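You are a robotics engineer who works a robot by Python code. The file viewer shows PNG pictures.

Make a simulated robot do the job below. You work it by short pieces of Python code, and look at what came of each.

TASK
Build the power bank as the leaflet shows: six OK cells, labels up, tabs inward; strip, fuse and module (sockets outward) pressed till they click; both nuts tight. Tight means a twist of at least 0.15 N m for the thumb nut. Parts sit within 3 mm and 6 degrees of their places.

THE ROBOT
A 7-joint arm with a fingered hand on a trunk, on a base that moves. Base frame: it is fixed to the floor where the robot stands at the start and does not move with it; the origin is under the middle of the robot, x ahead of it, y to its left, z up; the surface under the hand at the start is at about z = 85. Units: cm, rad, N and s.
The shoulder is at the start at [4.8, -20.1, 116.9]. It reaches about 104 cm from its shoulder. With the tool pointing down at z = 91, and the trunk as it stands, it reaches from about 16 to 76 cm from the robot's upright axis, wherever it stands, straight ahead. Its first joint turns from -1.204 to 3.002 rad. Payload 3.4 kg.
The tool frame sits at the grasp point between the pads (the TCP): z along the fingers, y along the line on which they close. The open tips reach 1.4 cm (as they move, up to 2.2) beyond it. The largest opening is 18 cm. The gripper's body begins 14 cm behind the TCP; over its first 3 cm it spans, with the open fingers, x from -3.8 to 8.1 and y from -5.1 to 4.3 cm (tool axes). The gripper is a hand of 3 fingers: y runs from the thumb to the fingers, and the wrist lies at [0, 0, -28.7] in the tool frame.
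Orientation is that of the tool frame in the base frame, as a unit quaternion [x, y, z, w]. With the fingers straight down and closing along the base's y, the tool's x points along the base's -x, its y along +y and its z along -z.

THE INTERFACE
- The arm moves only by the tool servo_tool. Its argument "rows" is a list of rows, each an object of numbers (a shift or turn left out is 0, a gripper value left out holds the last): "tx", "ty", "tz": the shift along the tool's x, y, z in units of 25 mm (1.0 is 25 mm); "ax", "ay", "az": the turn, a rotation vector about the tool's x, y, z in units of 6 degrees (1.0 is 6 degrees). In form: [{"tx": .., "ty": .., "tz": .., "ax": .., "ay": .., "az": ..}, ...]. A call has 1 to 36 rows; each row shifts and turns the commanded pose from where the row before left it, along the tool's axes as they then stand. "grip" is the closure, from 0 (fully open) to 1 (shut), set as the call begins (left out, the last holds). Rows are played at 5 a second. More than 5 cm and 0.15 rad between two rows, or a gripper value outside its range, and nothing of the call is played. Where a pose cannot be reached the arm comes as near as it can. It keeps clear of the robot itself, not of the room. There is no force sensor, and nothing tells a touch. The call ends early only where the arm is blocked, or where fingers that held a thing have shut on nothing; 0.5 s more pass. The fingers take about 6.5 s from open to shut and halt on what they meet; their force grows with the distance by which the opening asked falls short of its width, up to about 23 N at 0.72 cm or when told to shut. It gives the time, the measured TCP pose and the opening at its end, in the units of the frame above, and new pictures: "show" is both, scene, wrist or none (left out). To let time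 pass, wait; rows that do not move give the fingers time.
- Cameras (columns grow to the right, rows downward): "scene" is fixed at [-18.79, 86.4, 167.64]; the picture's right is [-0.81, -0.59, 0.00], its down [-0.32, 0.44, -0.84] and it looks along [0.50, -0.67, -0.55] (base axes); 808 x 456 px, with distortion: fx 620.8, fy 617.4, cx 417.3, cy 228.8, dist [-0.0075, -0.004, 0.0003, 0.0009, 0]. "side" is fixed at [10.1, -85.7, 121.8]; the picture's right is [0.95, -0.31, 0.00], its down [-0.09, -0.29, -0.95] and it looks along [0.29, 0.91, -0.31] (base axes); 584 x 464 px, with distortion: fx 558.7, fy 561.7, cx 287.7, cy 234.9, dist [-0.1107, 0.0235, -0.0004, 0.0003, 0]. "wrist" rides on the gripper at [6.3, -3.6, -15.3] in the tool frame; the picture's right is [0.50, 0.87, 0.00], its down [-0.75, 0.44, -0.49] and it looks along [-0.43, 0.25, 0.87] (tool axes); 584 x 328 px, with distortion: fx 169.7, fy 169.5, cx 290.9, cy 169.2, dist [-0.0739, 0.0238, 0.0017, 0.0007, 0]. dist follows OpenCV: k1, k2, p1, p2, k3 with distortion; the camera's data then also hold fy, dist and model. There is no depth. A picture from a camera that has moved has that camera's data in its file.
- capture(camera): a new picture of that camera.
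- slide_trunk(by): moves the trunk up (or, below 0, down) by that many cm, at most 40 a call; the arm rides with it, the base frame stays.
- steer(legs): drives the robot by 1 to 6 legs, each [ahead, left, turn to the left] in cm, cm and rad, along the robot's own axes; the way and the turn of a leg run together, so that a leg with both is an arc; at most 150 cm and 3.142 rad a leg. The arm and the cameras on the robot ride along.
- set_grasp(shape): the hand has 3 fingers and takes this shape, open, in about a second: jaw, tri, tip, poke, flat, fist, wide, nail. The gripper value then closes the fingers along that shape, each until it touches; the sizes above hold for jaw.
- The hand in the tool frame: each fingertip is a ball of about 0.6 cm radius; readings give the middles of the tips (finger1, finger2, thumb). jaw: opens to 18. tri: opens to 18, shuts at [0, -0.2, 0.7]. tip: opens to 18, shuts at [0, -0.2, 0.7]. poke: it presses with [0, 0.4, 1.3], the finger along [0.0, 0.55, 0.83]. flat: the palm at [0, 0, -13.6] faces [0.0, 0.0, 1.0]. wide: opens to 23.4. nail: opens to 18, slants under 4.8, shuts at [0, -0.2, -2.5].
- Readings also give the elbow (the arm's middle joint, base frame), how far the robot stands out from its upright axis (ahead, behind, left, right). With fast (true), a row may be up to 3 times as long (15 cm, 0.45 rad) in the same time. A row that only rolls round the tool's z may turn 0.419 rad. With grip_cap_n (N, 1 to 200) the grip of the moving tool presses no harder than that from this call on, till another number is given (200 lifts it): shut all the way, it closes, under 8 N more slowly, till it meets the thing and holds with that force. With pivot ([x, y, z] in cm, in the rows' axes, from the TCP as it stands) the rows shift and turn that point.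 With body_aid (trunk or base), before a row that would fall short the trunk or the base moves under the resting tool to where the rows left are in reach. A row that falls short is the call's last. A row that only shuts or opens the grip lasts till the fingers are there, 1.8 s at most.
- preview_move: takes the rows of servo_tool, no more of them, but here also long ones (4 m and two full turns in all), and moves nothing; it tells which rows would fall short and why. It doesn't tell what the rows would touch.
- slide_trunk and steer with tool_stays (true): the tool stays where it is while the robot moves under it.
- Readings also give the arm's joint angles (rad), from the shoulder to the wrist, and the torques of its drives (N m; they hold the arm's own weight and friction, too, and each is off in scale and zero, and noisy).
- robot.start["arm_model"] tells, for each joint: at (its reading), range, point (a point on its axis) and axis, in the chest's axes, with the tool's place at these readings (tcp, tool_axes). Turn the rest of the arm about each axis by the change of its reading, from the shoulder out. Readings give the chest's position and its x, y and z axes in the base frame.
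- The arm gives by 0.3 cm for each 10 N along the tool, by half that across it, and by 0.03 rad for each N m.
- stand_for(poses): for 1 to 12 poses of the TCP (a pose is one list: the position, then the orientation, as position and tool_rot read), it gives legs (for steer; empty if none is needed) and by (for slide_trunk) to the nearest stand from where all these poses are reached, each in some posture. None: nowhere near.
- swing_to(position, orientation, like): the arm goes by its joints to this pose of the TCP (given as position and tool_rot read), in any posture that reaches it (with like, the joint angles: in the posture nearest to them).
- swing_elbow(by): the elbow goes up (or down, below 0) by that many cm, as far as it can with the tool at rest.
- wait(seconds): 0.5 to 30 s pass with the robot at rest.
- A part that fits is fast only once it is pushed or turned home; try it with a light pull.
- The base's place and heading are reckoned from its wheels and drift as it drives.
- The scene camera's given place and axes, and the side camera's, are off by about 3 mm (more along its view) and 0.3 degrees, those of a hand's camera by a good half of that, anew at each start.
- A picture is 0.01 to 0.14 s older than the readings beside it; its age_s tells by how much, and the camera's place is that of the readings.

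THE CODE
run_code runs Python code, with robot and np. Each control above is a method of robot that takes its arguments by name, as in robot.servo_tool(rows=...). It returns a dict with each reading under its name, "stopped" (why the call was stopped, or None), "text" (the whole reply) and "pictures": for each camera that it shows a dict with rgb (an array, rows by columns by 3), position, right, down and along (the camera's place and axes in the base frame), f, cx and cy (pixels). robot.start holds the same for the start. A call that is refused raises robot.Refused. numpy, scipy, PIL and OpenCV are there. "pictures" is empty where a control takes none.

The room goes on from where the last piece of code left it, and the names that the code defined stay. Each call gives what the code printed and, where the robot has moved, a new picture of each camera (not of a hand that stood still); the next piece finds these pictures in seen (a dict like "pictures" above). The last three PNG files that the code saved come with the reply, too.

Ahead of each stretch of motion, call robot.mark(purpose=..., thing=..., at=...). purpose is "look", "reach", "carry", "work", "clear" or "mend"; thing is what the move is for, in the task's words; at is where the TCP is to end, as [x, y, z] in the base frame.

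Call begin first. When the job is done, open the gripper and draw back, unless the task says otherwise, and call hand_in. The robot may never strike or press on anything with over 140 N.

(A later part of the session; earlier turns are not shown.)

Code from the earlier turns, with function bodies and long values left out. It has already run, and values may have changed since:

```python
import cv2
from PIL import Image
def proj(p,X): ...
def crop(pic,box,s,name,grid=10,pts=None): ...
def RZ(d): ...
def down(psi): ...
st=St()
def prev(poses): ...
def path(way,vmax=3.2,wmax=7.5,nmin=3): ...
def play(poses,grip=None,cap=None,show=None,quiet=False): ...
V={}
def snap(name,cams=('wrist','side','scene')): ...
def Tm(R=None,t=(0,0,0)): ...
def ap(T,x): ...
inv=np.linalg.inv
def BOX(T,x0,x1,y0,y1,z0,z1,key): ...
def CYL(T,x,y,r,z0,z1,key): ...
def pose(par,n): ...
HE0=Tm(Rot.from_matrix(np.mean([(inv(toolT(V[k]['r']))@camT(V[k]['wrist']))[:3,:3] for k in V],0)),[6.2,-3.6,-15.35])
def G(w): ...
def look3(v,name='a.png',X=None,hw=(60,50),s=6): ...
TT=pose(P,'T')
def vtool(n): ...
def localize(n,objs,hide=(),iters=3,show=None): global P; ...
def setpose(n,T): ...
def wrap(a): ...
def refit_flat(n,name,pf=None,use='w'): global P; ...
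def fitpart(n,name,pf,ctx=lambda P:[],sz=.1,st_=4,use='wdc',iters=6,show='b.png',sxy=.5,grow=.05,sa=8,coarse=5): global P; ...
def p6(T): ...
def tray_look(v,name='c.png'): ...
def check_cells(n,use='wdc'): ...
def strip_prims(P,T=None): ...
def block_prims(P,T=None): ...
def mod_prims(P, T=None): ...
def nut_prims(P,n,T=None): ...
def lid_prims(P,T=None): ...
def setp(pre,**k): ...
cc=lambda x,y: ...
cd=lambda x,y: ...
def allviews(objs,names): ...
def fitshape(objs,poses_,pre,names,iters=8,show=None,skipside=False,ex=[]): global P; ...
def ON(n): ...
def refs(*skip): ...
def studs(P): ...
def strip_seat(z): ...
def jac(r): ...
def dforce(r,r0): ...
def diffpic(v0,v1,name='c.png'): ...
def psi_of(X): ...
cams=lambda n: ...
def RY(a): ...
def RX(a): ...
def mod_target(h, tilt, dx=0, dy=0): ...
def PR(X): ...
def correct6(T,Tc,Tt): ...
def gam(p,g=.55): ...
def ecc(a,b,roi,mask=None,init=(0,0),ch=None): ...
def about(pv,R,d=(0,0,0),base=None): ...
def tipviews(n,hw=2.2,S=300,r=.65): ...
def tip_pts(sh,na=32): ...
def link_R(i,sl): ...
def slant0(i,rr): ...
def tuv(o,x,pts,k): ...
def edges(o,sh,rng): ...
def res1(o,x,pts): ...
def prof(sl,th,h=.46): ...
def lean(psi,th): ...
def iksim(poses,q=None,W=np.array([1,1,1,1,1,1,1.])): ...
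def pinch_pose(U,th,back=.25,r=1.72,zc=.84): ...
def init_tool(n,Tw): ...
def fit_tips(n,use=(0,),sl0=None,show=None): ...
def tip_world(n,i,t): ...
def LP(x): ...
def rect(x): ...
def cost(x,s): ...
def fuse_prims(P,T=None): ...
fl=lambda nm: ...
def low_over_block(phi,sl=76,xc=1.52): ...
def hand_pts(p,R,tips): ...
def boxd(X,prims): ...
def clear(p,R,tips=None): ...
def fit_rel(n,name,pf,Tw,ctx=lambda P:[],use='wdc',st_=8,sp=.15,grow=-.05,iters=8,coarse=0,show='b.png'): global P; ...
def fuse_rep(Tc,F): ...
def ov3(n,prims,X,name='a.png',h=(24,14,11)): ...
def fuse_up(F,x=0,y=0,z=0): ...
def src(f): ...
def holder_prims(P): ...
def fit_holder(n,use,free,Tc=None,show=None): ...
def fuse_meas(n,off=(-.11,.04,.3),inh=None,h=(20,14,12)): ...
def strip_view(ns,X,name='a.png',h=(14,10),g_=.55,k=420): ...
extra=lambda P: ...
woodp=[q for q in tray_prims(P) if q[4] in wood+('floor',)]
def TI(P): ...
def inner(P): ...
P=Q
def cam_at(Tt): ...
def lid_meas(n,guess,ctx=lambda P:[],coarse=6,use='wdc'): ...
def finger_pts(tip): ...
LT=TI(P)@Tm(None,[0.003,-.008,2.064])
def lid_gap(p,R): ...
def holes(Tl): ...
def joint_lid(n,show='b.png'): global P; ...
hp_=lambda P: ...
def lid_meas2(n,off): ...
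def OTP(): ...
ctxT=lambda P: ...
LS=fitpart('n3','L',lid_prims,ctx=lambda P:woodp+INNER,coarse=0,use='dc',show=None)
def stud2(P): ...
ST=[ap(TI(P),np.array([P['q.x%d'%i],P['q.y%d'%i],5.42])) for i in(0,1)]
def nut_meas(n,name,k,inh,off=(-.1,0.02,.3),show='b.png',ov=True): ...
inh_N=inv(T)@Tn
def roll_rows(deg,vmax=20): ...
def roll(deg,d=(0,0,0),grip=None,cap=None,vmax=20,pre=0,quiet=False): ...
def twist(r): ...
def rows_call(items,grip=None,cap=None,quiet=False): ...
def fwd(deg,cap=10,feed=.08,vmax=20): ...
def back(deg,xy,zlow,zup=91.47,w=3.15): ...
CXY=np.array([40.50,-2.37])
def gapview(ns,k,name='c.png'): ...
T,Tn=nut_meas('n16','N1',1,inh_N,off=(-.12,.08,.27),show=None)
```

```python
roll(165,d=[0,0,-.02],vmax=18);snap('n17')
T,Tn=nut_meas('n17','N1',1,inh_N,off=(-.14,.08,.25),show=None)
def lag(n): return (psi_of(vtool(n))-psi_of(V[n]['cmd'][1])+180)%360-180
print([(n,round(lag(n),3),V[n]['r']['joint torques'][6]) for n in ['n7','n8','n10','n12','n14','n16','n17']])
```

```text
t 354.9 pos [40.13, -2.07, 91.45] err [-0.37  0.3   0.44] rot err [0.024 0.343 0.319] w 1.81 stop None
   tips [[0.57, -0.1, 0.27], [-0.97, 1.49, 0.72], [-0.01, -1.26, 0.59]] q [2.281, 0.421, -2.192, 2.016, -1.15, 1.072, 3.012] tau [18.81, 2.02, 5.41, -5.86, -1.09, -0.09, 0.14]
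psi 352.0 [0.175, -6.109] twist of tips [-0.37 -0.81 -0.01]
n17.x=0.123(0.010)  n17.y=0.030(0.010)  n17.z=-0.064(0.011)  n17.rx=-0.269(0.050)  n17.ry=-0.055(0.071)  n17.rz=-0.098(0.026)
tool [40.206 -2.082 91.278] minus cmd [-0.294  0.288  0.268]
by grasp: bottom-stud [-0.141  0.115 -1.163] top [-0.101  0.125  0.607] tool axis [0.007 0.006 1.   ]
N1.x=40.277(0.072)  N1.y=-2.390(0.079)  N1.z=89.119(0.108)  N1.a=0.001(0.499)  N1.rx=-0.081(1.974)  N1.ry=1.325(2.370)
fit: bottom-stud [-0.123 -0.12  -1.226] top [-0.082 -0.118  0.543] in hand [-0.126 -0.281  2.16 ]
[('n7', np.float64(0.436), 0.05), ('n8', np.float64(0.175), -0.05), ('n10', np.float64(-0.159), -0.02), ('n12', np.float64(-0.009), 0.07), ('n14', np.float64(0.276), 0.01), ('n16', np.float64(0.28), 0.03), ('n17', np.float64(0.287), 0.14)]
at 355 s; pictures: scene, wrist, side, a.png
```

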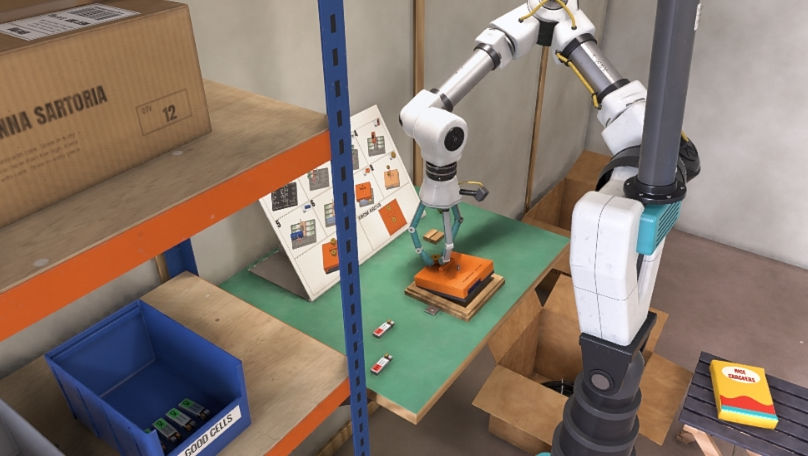

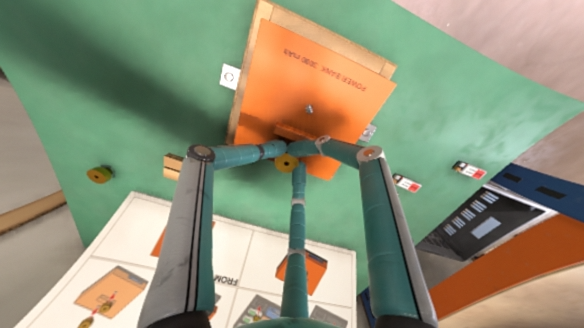

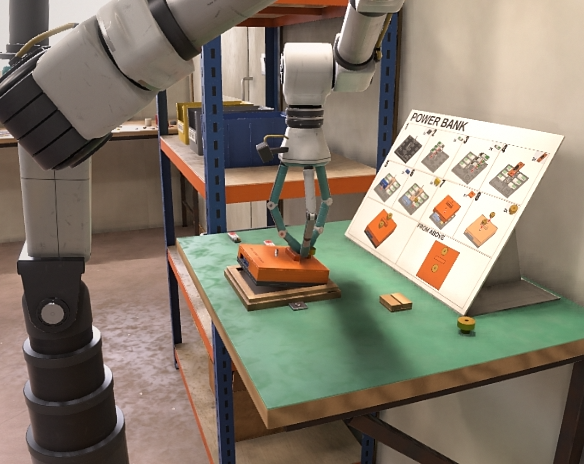

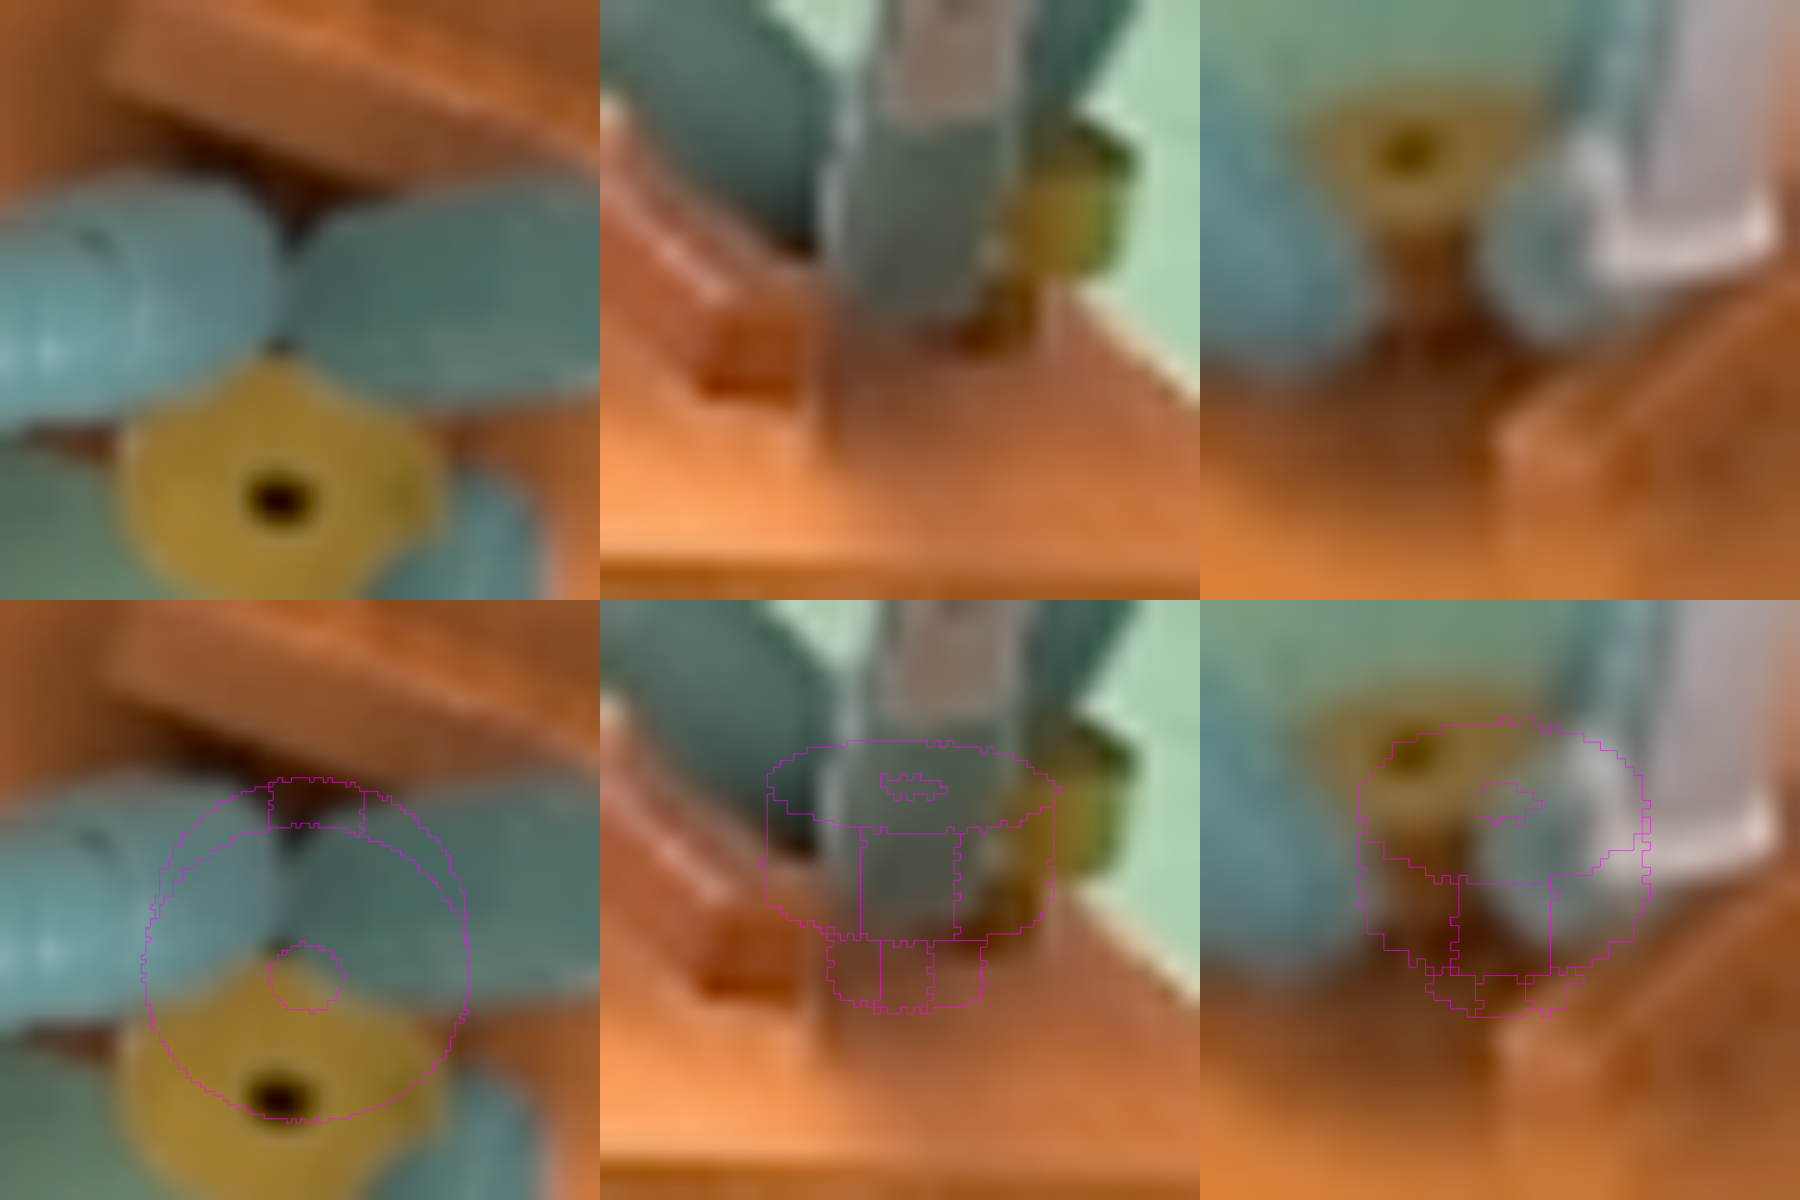

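```python
tray_look(V['n17'])
def case_prims(P,T=None):
    T=pose(P,'L') if T is None else T
    o=lid_prims(P,T)+[BOX(T,-6,6,-6,6,-P['l.bot'],0,'trayb')]+nut_prims(P,'N1',T@Tm(None,[4.407,0,2.138]))+[CYL(T,-1.18,0,.24,2.1,3.3,'stud')]
    return o
P['l.bot']=.75
woodq=[q for q in woodp if q[4]!='floor']
setpose('L',Tm(None,ST[1]+[.4,0,-1.1])@Tm(RZ(-3)*RY(10),[0,0,0])@Tm(None,[-4.4,0,-2.138]))
init_tool('n17',Tm(st.R,st.p+[-.3,.25,.3]))
T=localize('n17',[(lambda P:woodq,['T'])]+refs()[1:],case_prims(P),iters=4)
for i in range(2): Tl=fitpart('n17','L',case_prims,ctx=lambda P:woodq,sz=1,st_=10,sxy=1,coarse=8)
print(p6(inv(LT)@Tl))
print('bottom corners',ap(inv(TT)@Tl,np.array([[x,y,-P['l.bot']] for x in(-6,6) for y in(-6,6)])))
print({k:round(P['t.'+k],3) for k in('in','out','top','bh','floor','rimh')})
crop(V['n17']['wrist'],(200,0,420,200),7,'a.png',grid=0);
```

```text
n17.x=-0.013(0.011)  n17.y=0.034(0.011)  n17.z=0.046(0.009)  n17.rx=-0.062(0.039)  n17.ry=-0.234(0.069)  n17.rz=0.026(0.019)
tool [40.07  -2.078 91.388] minus cmd [-0.43   0.292  0.378]
L.x=36.149(0.007)  L.y=-2.265(0.008)  L.z=88.004(0.009)  L.a=360.920(0.127)  L.rx=0.022(0.157)  L.ry=9.560(0.153)
L.x=36.149(0.007)  L.y=-2.265(0.008)  L.z=88.004(0.009)  L.a=360.924(0.127)  L.rx=0.022(0.157)  L.ry=9.563(0.153)
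xyz [0.151 0.088 1.016] yaw -0.2 roll,pitch [0.  9.6]
bottom corners [[-5.849 -5.922  3.334]
 [-5.79   6.078  3.339]
 [ 5.984 -5.979  1.341]
 [ 6.043  6.021  1.346]]
{'in': np.float64(6.074), 'out': np.float64(7.399), 'top': np.float64(1.864), 'bh': np.float64(1.15), 'floor': np.float64(1.612), 'rimh': np.float64(2.064)}
at 355 s; pictures: c.png, b.png, a.png
```

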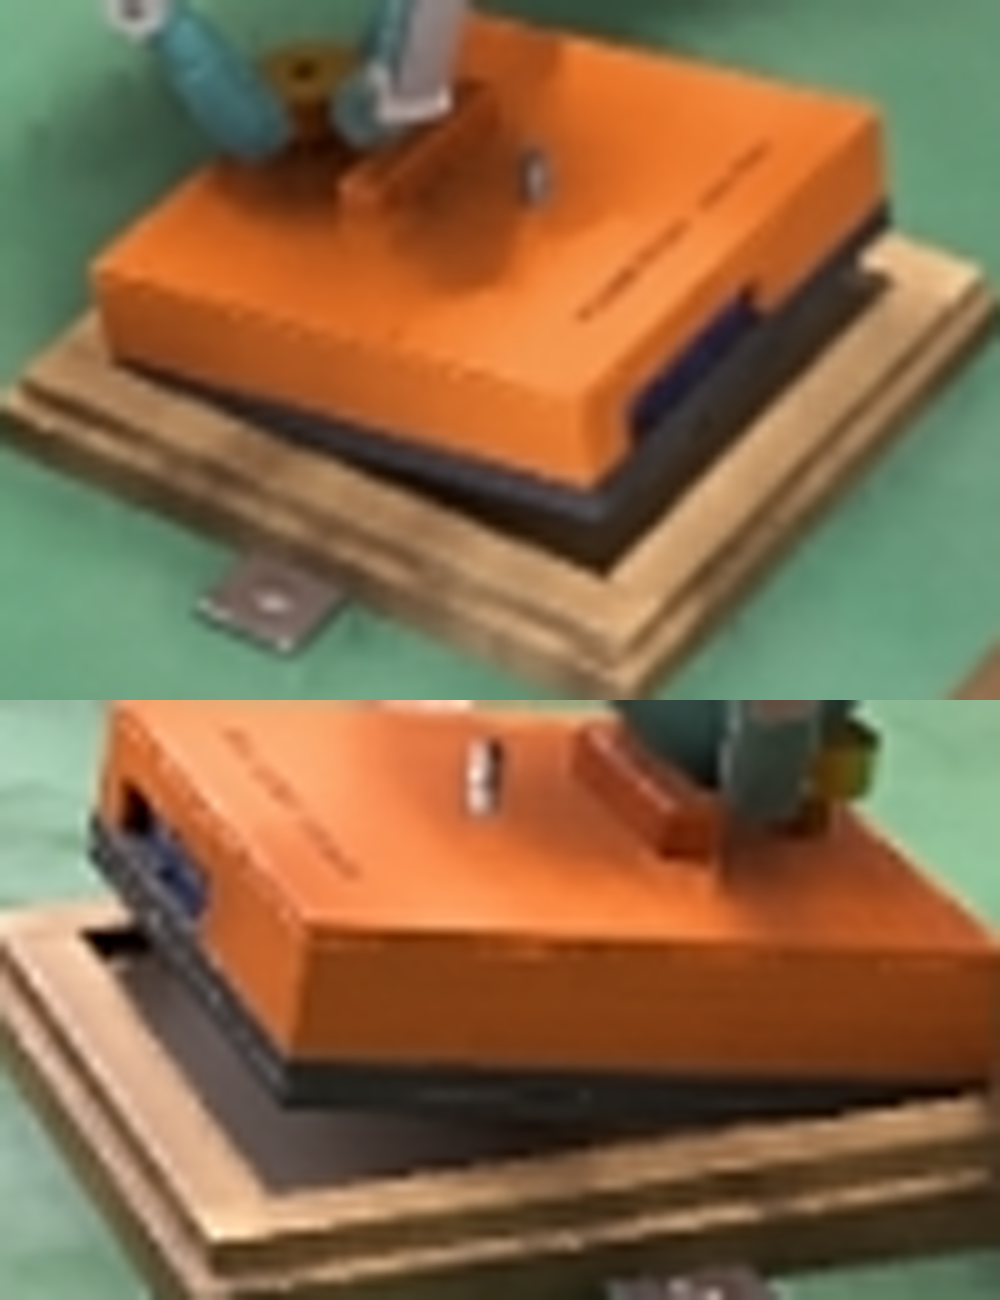

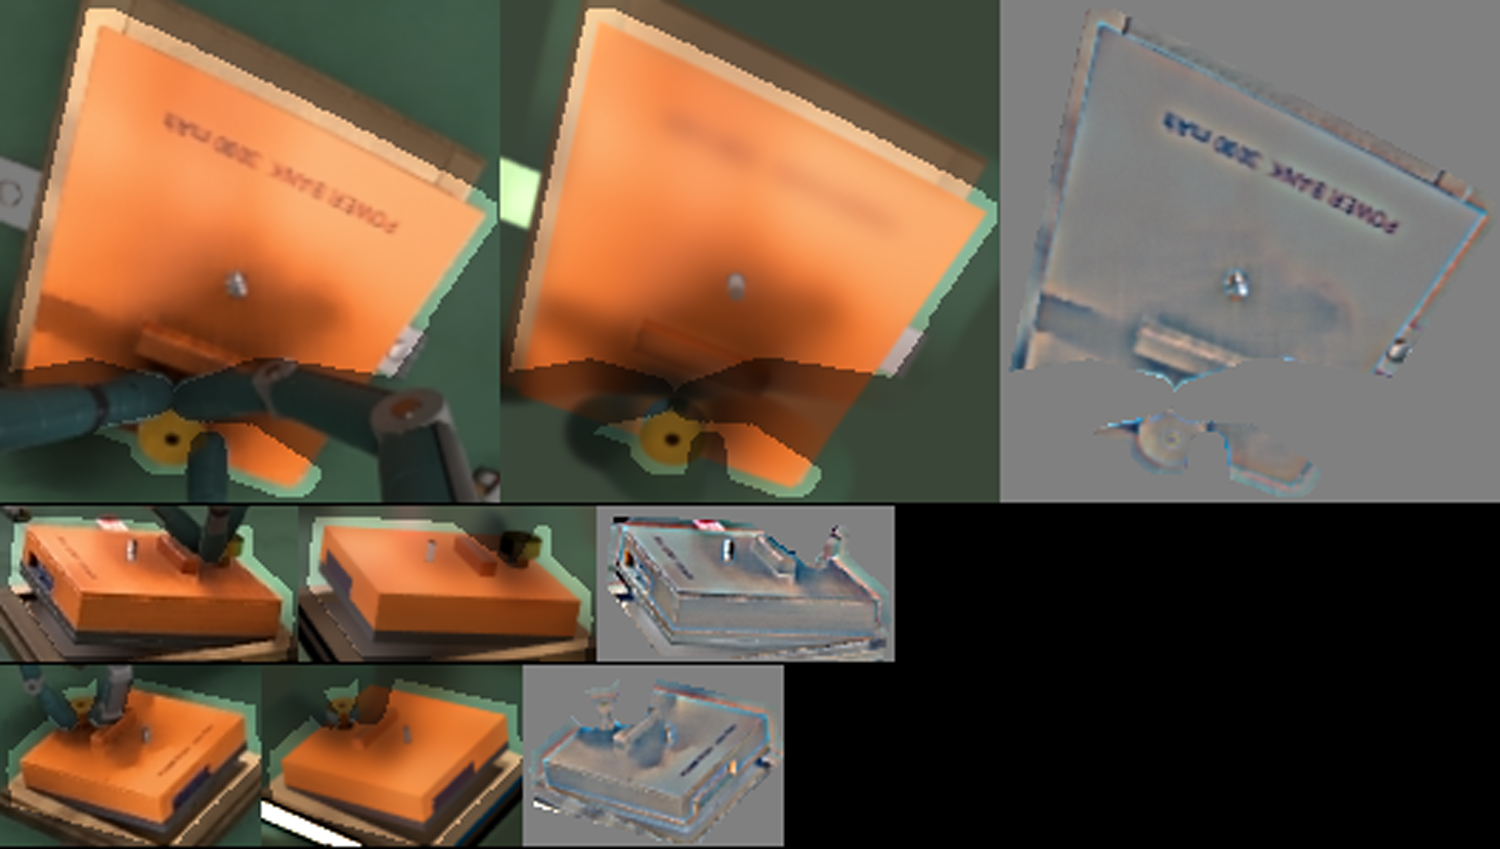

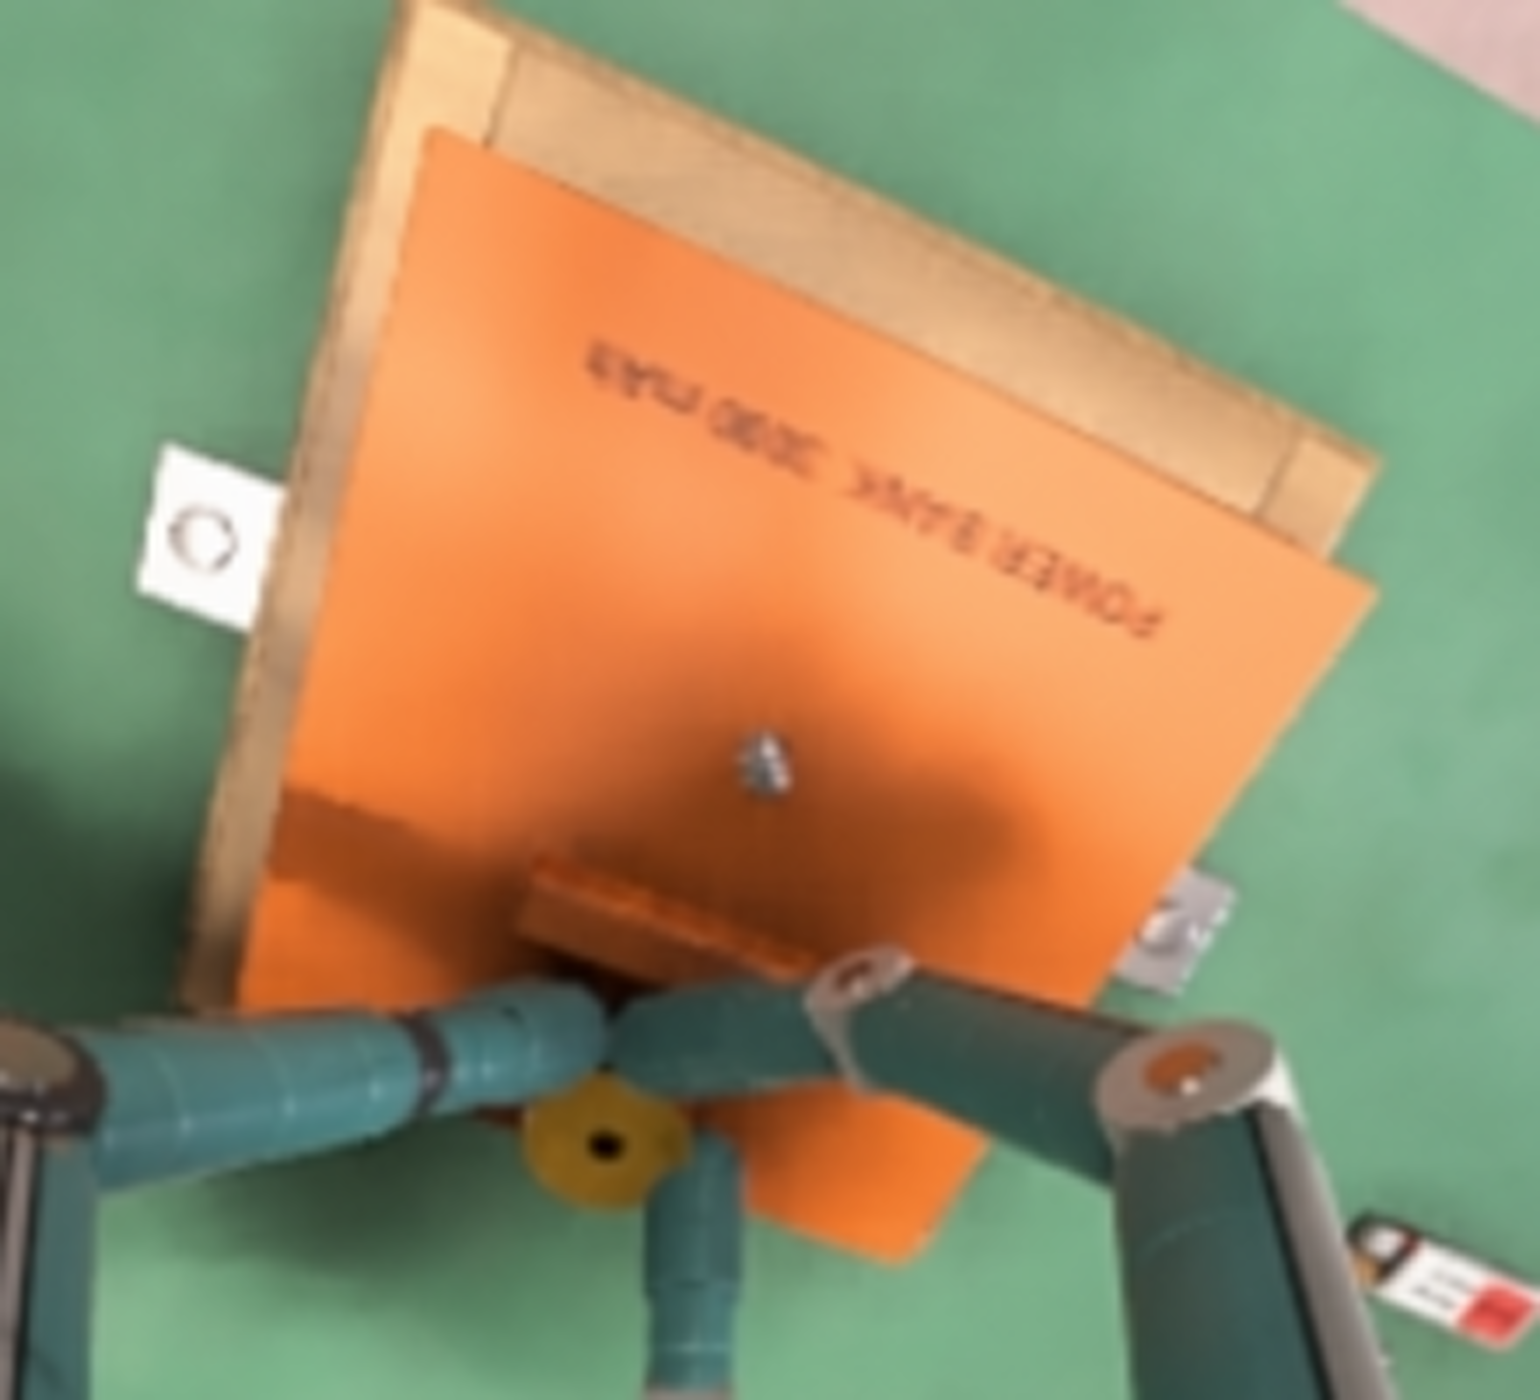

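```python
robot.mark(purpose='mend',thing='power bank',at=[40.4,-2.3,91.3])
r_t=st.last;print(100*dforce(r_t,V['n8']['r']))
rows_call([(-2,None),(-4,None),(-4,None),(-2,None)],grip=G(3.15),cap=7);snap('n18')
tray_look(V['n18'])
```

```text
[ 6.24  -1.896 -3.886]
t 356.3 pos [40.53, -2.33, 91.47] err [0.03 0.04 0.46] rot err [ 0.     0.    -0.101] w 3.32 stop None
   tips [[1.76, 1.29, 0.58], [-1.85, 1.21, 0.68], [-0.01, -2.19, 0.69]] q [2.26, 0.435, -2.164, 2.016, -1.178, 1.096, 2.822] tau [16.99, 0.08, 7.81, -1.78, 1.16, -0.18, -0.02]
psi 4.0 [0.349, -5.934] twist of tips [ 0.24 -0.12 -0.01]
at 356 s; pictures: scene, wrist, side, c.png
```

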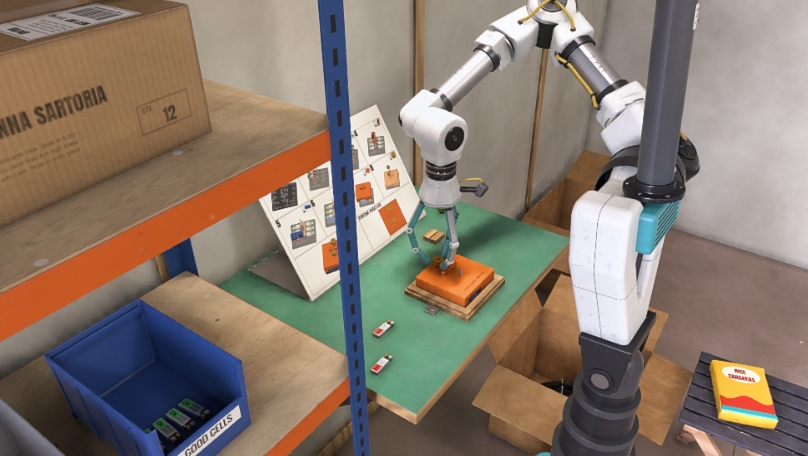

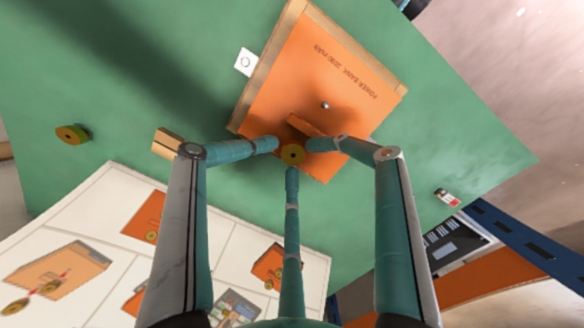

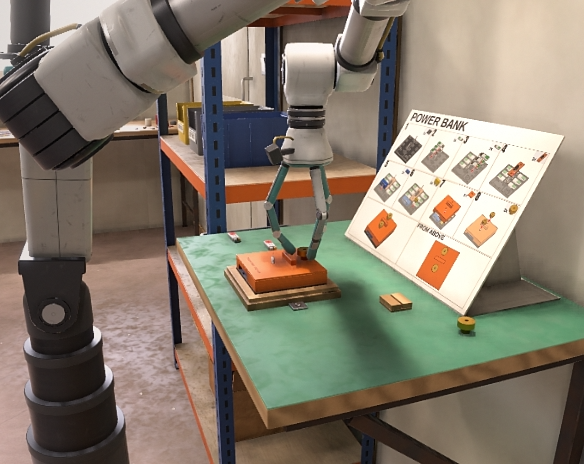

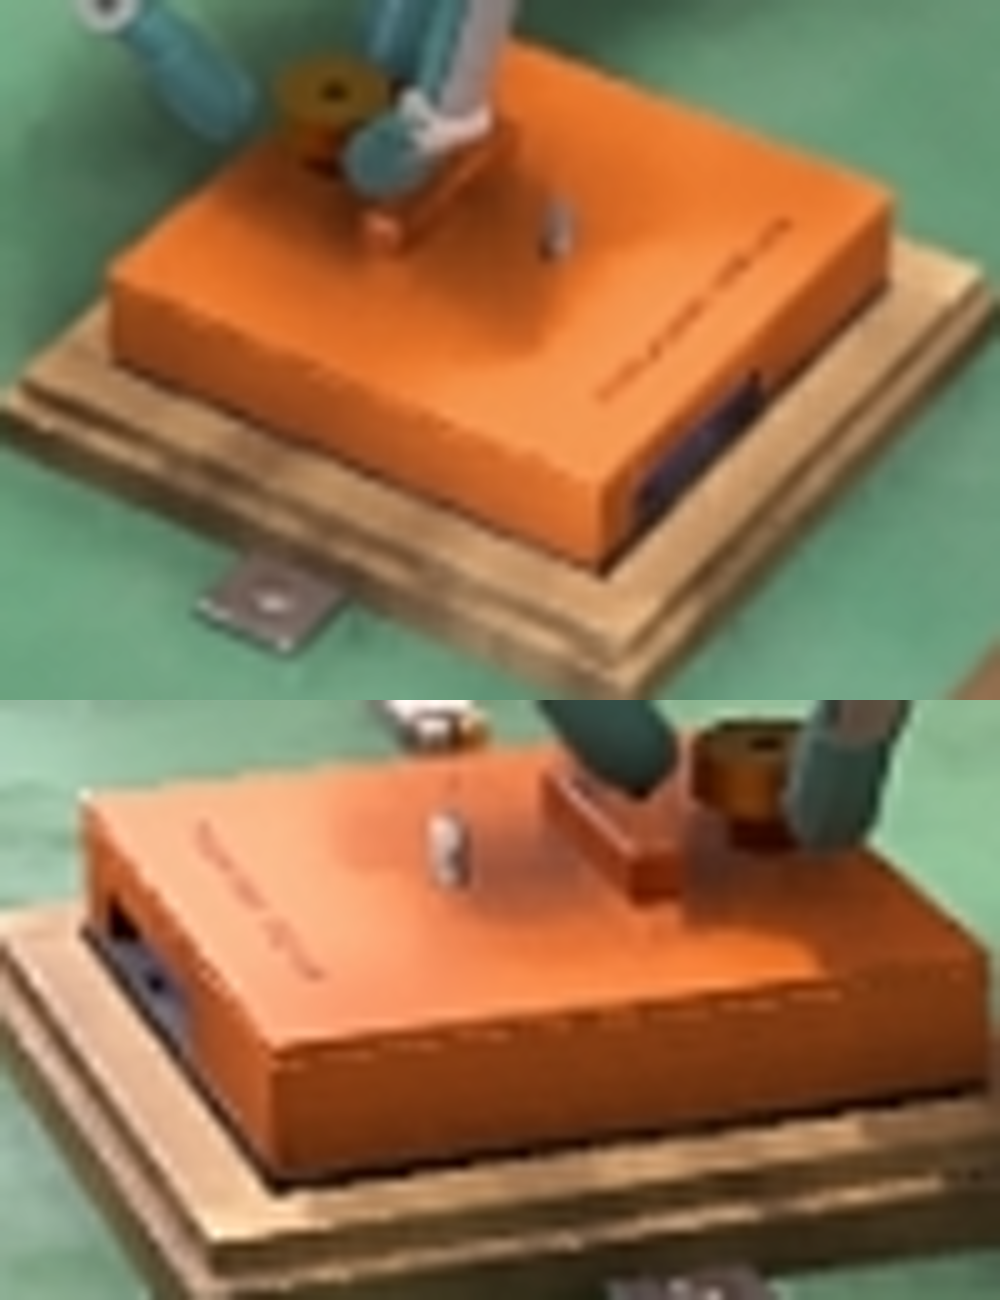

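```python
def case_meas(n,guess=None,off=(-.13,.1,.3),show='b.png',coarse=0):
    setpose('L',LS if guess is None else guess)
    init_tool(n,Tm(V[n]['cmd'][1],V[n]['cmd'][0]+off))
    T=localize(n,[(lambda P:woodq,['T'])]+refs()[1:],case_prims(P),iters=4)
    Tl=fitpart(n,'L',case_prims,ctx=lambda P:woodq,sz=1,st_=10,sxy=1,coarse=coarse,show=show)
    print('case rel seat',p6(inv(LT)@Tl),'lag %.3f'%lag(n));return T,Tl
T,Tl=case_meas('n18')
print('bottom corners',ap(inv(TT)@Tl,np.array([[x,y,-P['l.bot']] for x in(-6,6) for y in(-6,6)])))
print(robot.capture(camera='wrist')['text'])
tq=[]
for i in range(3):
    r=robot.wait(seconds=.5);print(r['joint torques'],r['fingertips'],r['position'],r['joint angles'][6]);tq.append(r['joint torques'])
```

```text
n18.x=-0.002(0.010)  n18.y=-0.036(0.008)  n18.z=-0.030(0.008)  n18.rx=0.028(0.033)  n18.ry=-0.174(0.059)  n18.rz=-0.083(0.018)
tool [40.399 -2.359 91.362] minus cmd [-0.101  0.011  0.352]
L.x=35.997(0.008)  L.y=-2.250(0.007)  L.z=87.039(0.009)  L.a=0.781(0.124)  L.rx=-0.062(0.134)  L.ry=-0.229(0.157)
case rel seat xyz [-0.001  0.105  0.05 ] yaw -0.3 roll,pitch [-0.1 -0.2] lag 0.117
bottom corners [[-5.971 -5.89   1.347]
 [-5.882  6.11   1.334]
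 [ 6.029 -5.979  1.395]
 [ 6.118  6.021  1.382]]
taken
[17.0, 0.08, 6.73, -1.8, 1.03, 0.04, -0.11] [[1.68, 1.1, 0.75], [-2.0, 1.16, 0.6], [-0.01, -2.19, 0.69]] [40.38, -2.3, 91.44] 2.82
[16.43, -0.37, 6.76, -1.48, 0.91, 0.18, -0.12] [[1.74, 1.15, 0.83], [-2.0, 1.16, 0.6], [-0.01, -2.19, 0.69]] [40.39, -2.26, 91.47] 2.82
[16.12, -0.42, 6.66, -1.62, 0.95, 0.3, -0.11] [[1.84, 1.19, 0.74], [-2.0, 1.16, 0.6], [-0.01, -2.19, 0.69]] [40.43, -2.26, 91.47] 2.819
at 358 s; pictures: scene, wrist, side, b.png
```

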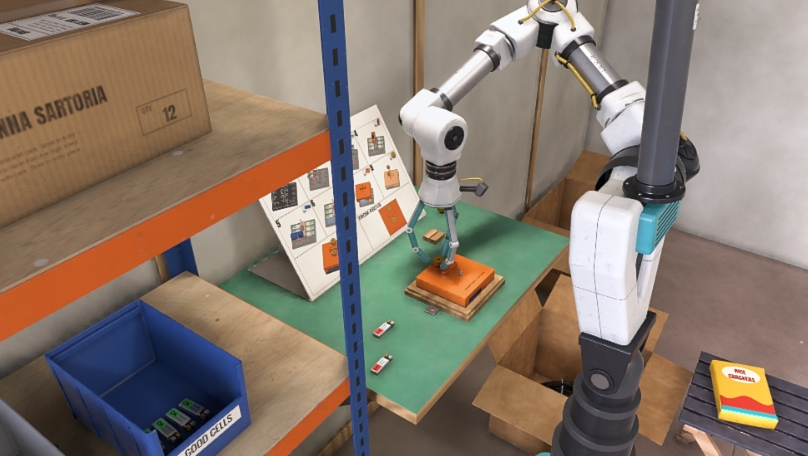

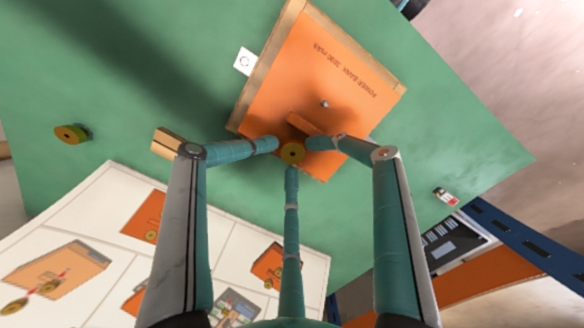

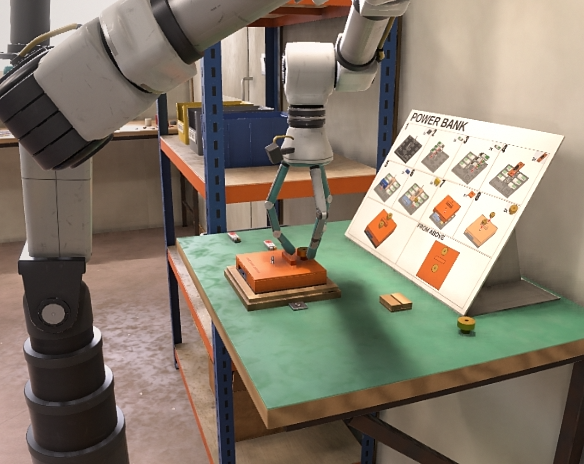

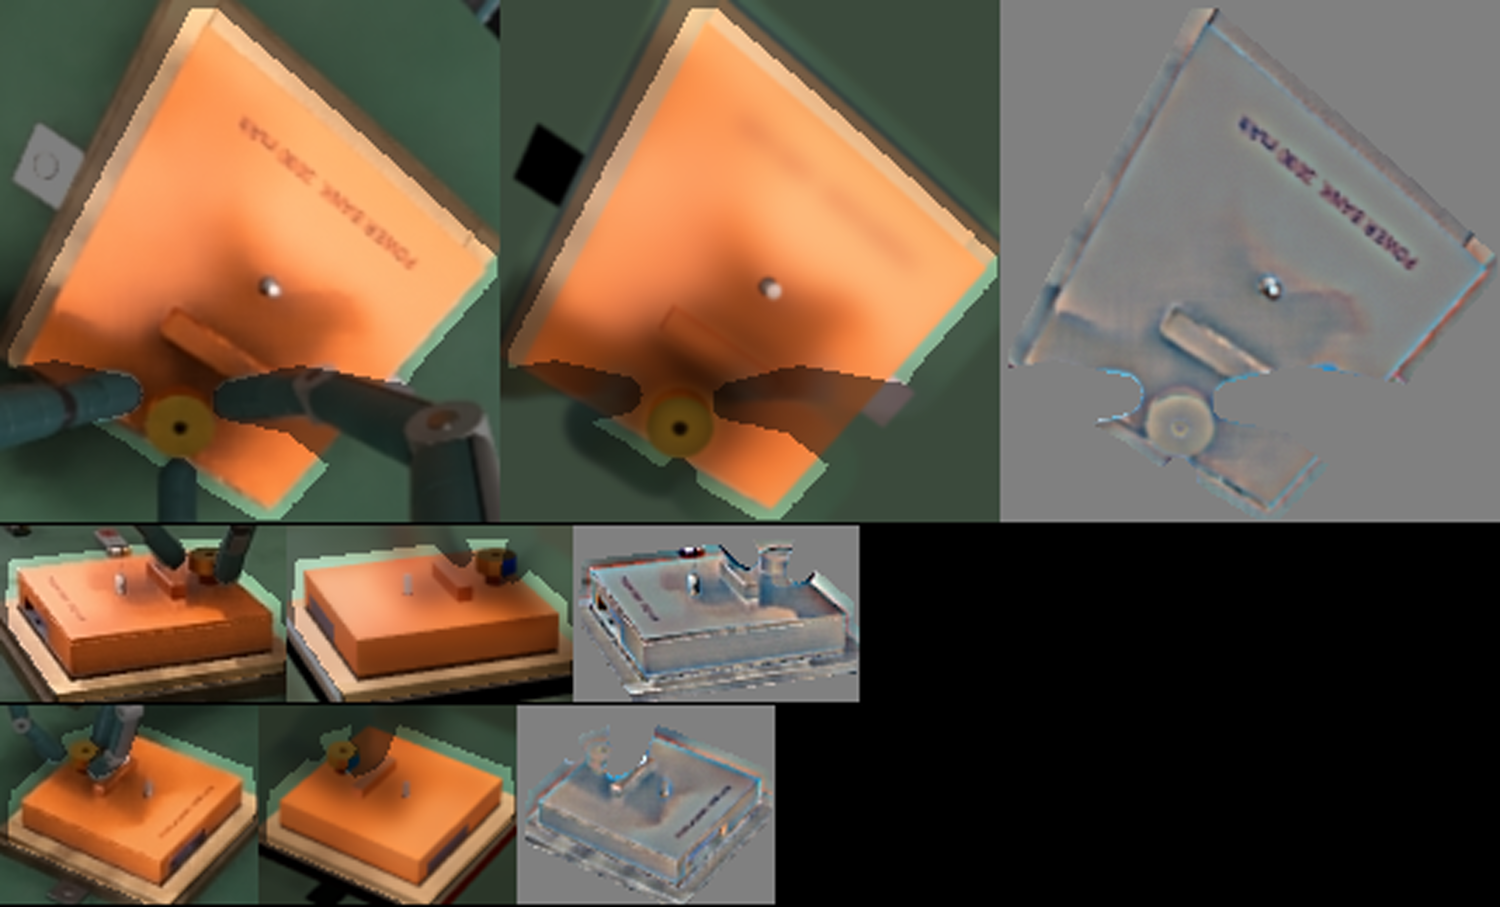

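```python
st.last=r
LS=Tl.copy();LIDP=lid_prims(P,LS)+nut_prims(P,'N1',LS@Tm(None,[4.407,0,2.138]))
setpose('N1',LS@Tm(None,[4.407,0,2.138]))
off=np.array([-.2,-.05,.27])
gN=np.array([P['N2.x']+.03,P['N2.y']-.02,P['W.z']+1.40+.7]);R1=down(148)
p0=st.p.copy()
pp=path([(p0+[0,0,2.3],st.R),([45.5,-9.5,93.6],down(55)),(gN+[-1.2,1.8,4.6],down(138)),(gN+[0,0,1.9]-off,R1)],vmax=1.9)
tp=[[2.2,1.27,.7],[-2.2,1.27,.7],[0,-2.55,.7]]
print([round(min(clear(p+off,R,tp).values()),1) for p,R in pp],prev(pp)['text'][:30]);print(clear(gN,R1,tp))
C=Tm(R1,gN)@HE0;print('camera',C[:3,3])
robot.mark(purpose='clear',thing='thumb nut',at=np.round(p0+[0,0,2.5],2).tolist())
play(pp[:2],cap=15,quiet=True)
robot.mark(purpose='reach',thing='thumb nut',at=np.round(gN,2).tolist())
play(pp[2:],grip=G(3.7));snap('m1')
init_tool('m1',Tm(st.R,st.p+off));T=localize('m1',refs(),[],iters=4)
refit_flat('m1','N2',lambda P:nut_prims(P,'N2'))
look3(V['m1'],X=gN+[0,0,-.5],hw=(70,60),s=6)
```

```text
[np.float64(0.0), np.float64(0.9), np.float64(1.2), np.float64(1.2), np.float64(1.8), np.float64(2.6), np.float64(3.0), np.float64(3.2), np.float64(3.8), np.float64(4.6), np.float64(5.0), np.float64(5.7), np.float64(6.6), np.float64(6.6), np.float64(6.4), np.float64(6.2), np.float64(5.7), np.float64(4.8), np.float64(4.1), np.float64(3.8), np.float64(3.1), np.float64(2.0), np.float64(1.3), np.float64(1.0)] every row is in reach
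fingerti
{'leaf': np.float64(0.4706255517301755), 'table': np.float64(0.5500000000000057), 'tray': np.float64(17.54931692167392), 'lid': np.float64(19.50101901696843), 'nuts': np.float64(0.10065862978464823)}
camera [ 63.045 -26.868 102.375]
t 363.9 pos [56.11, -26.57, 89.02] err [0.031 0.016 0.365] rot err [-0.252 -0.047  0.204] w 3.74 stop None
   tips [[2.24, 1.33, 0.72], [-2.03, 1.19, 0.67], [-0.05, -2.5, 0.69]] q [2.018, 0.923, -2.039, 1.614, -1.375, 1.386, -0.391] tau [19.35, -3.97, 10.41, -2.3, 0.97, -0.12, -0.07]
m1.x=-0.303(0.015)  m1.y=-0.010(0.013)  m1.z=-0.019(0.025)  m1.rx=0.253(0.037)  m1.ry=-0.106(0.056)  m1.rz=0.004(0.024)
tool [ 55.936 -26.549  88.899] minus cmd [-0.144  0.036  0.244]
N2.x=55.867(0.012)  N2.y=-26.598(0.014)  N2.a=0.000(10.000)
at 364 s; pictures: scene, wrist, side, b.png, a.png
```

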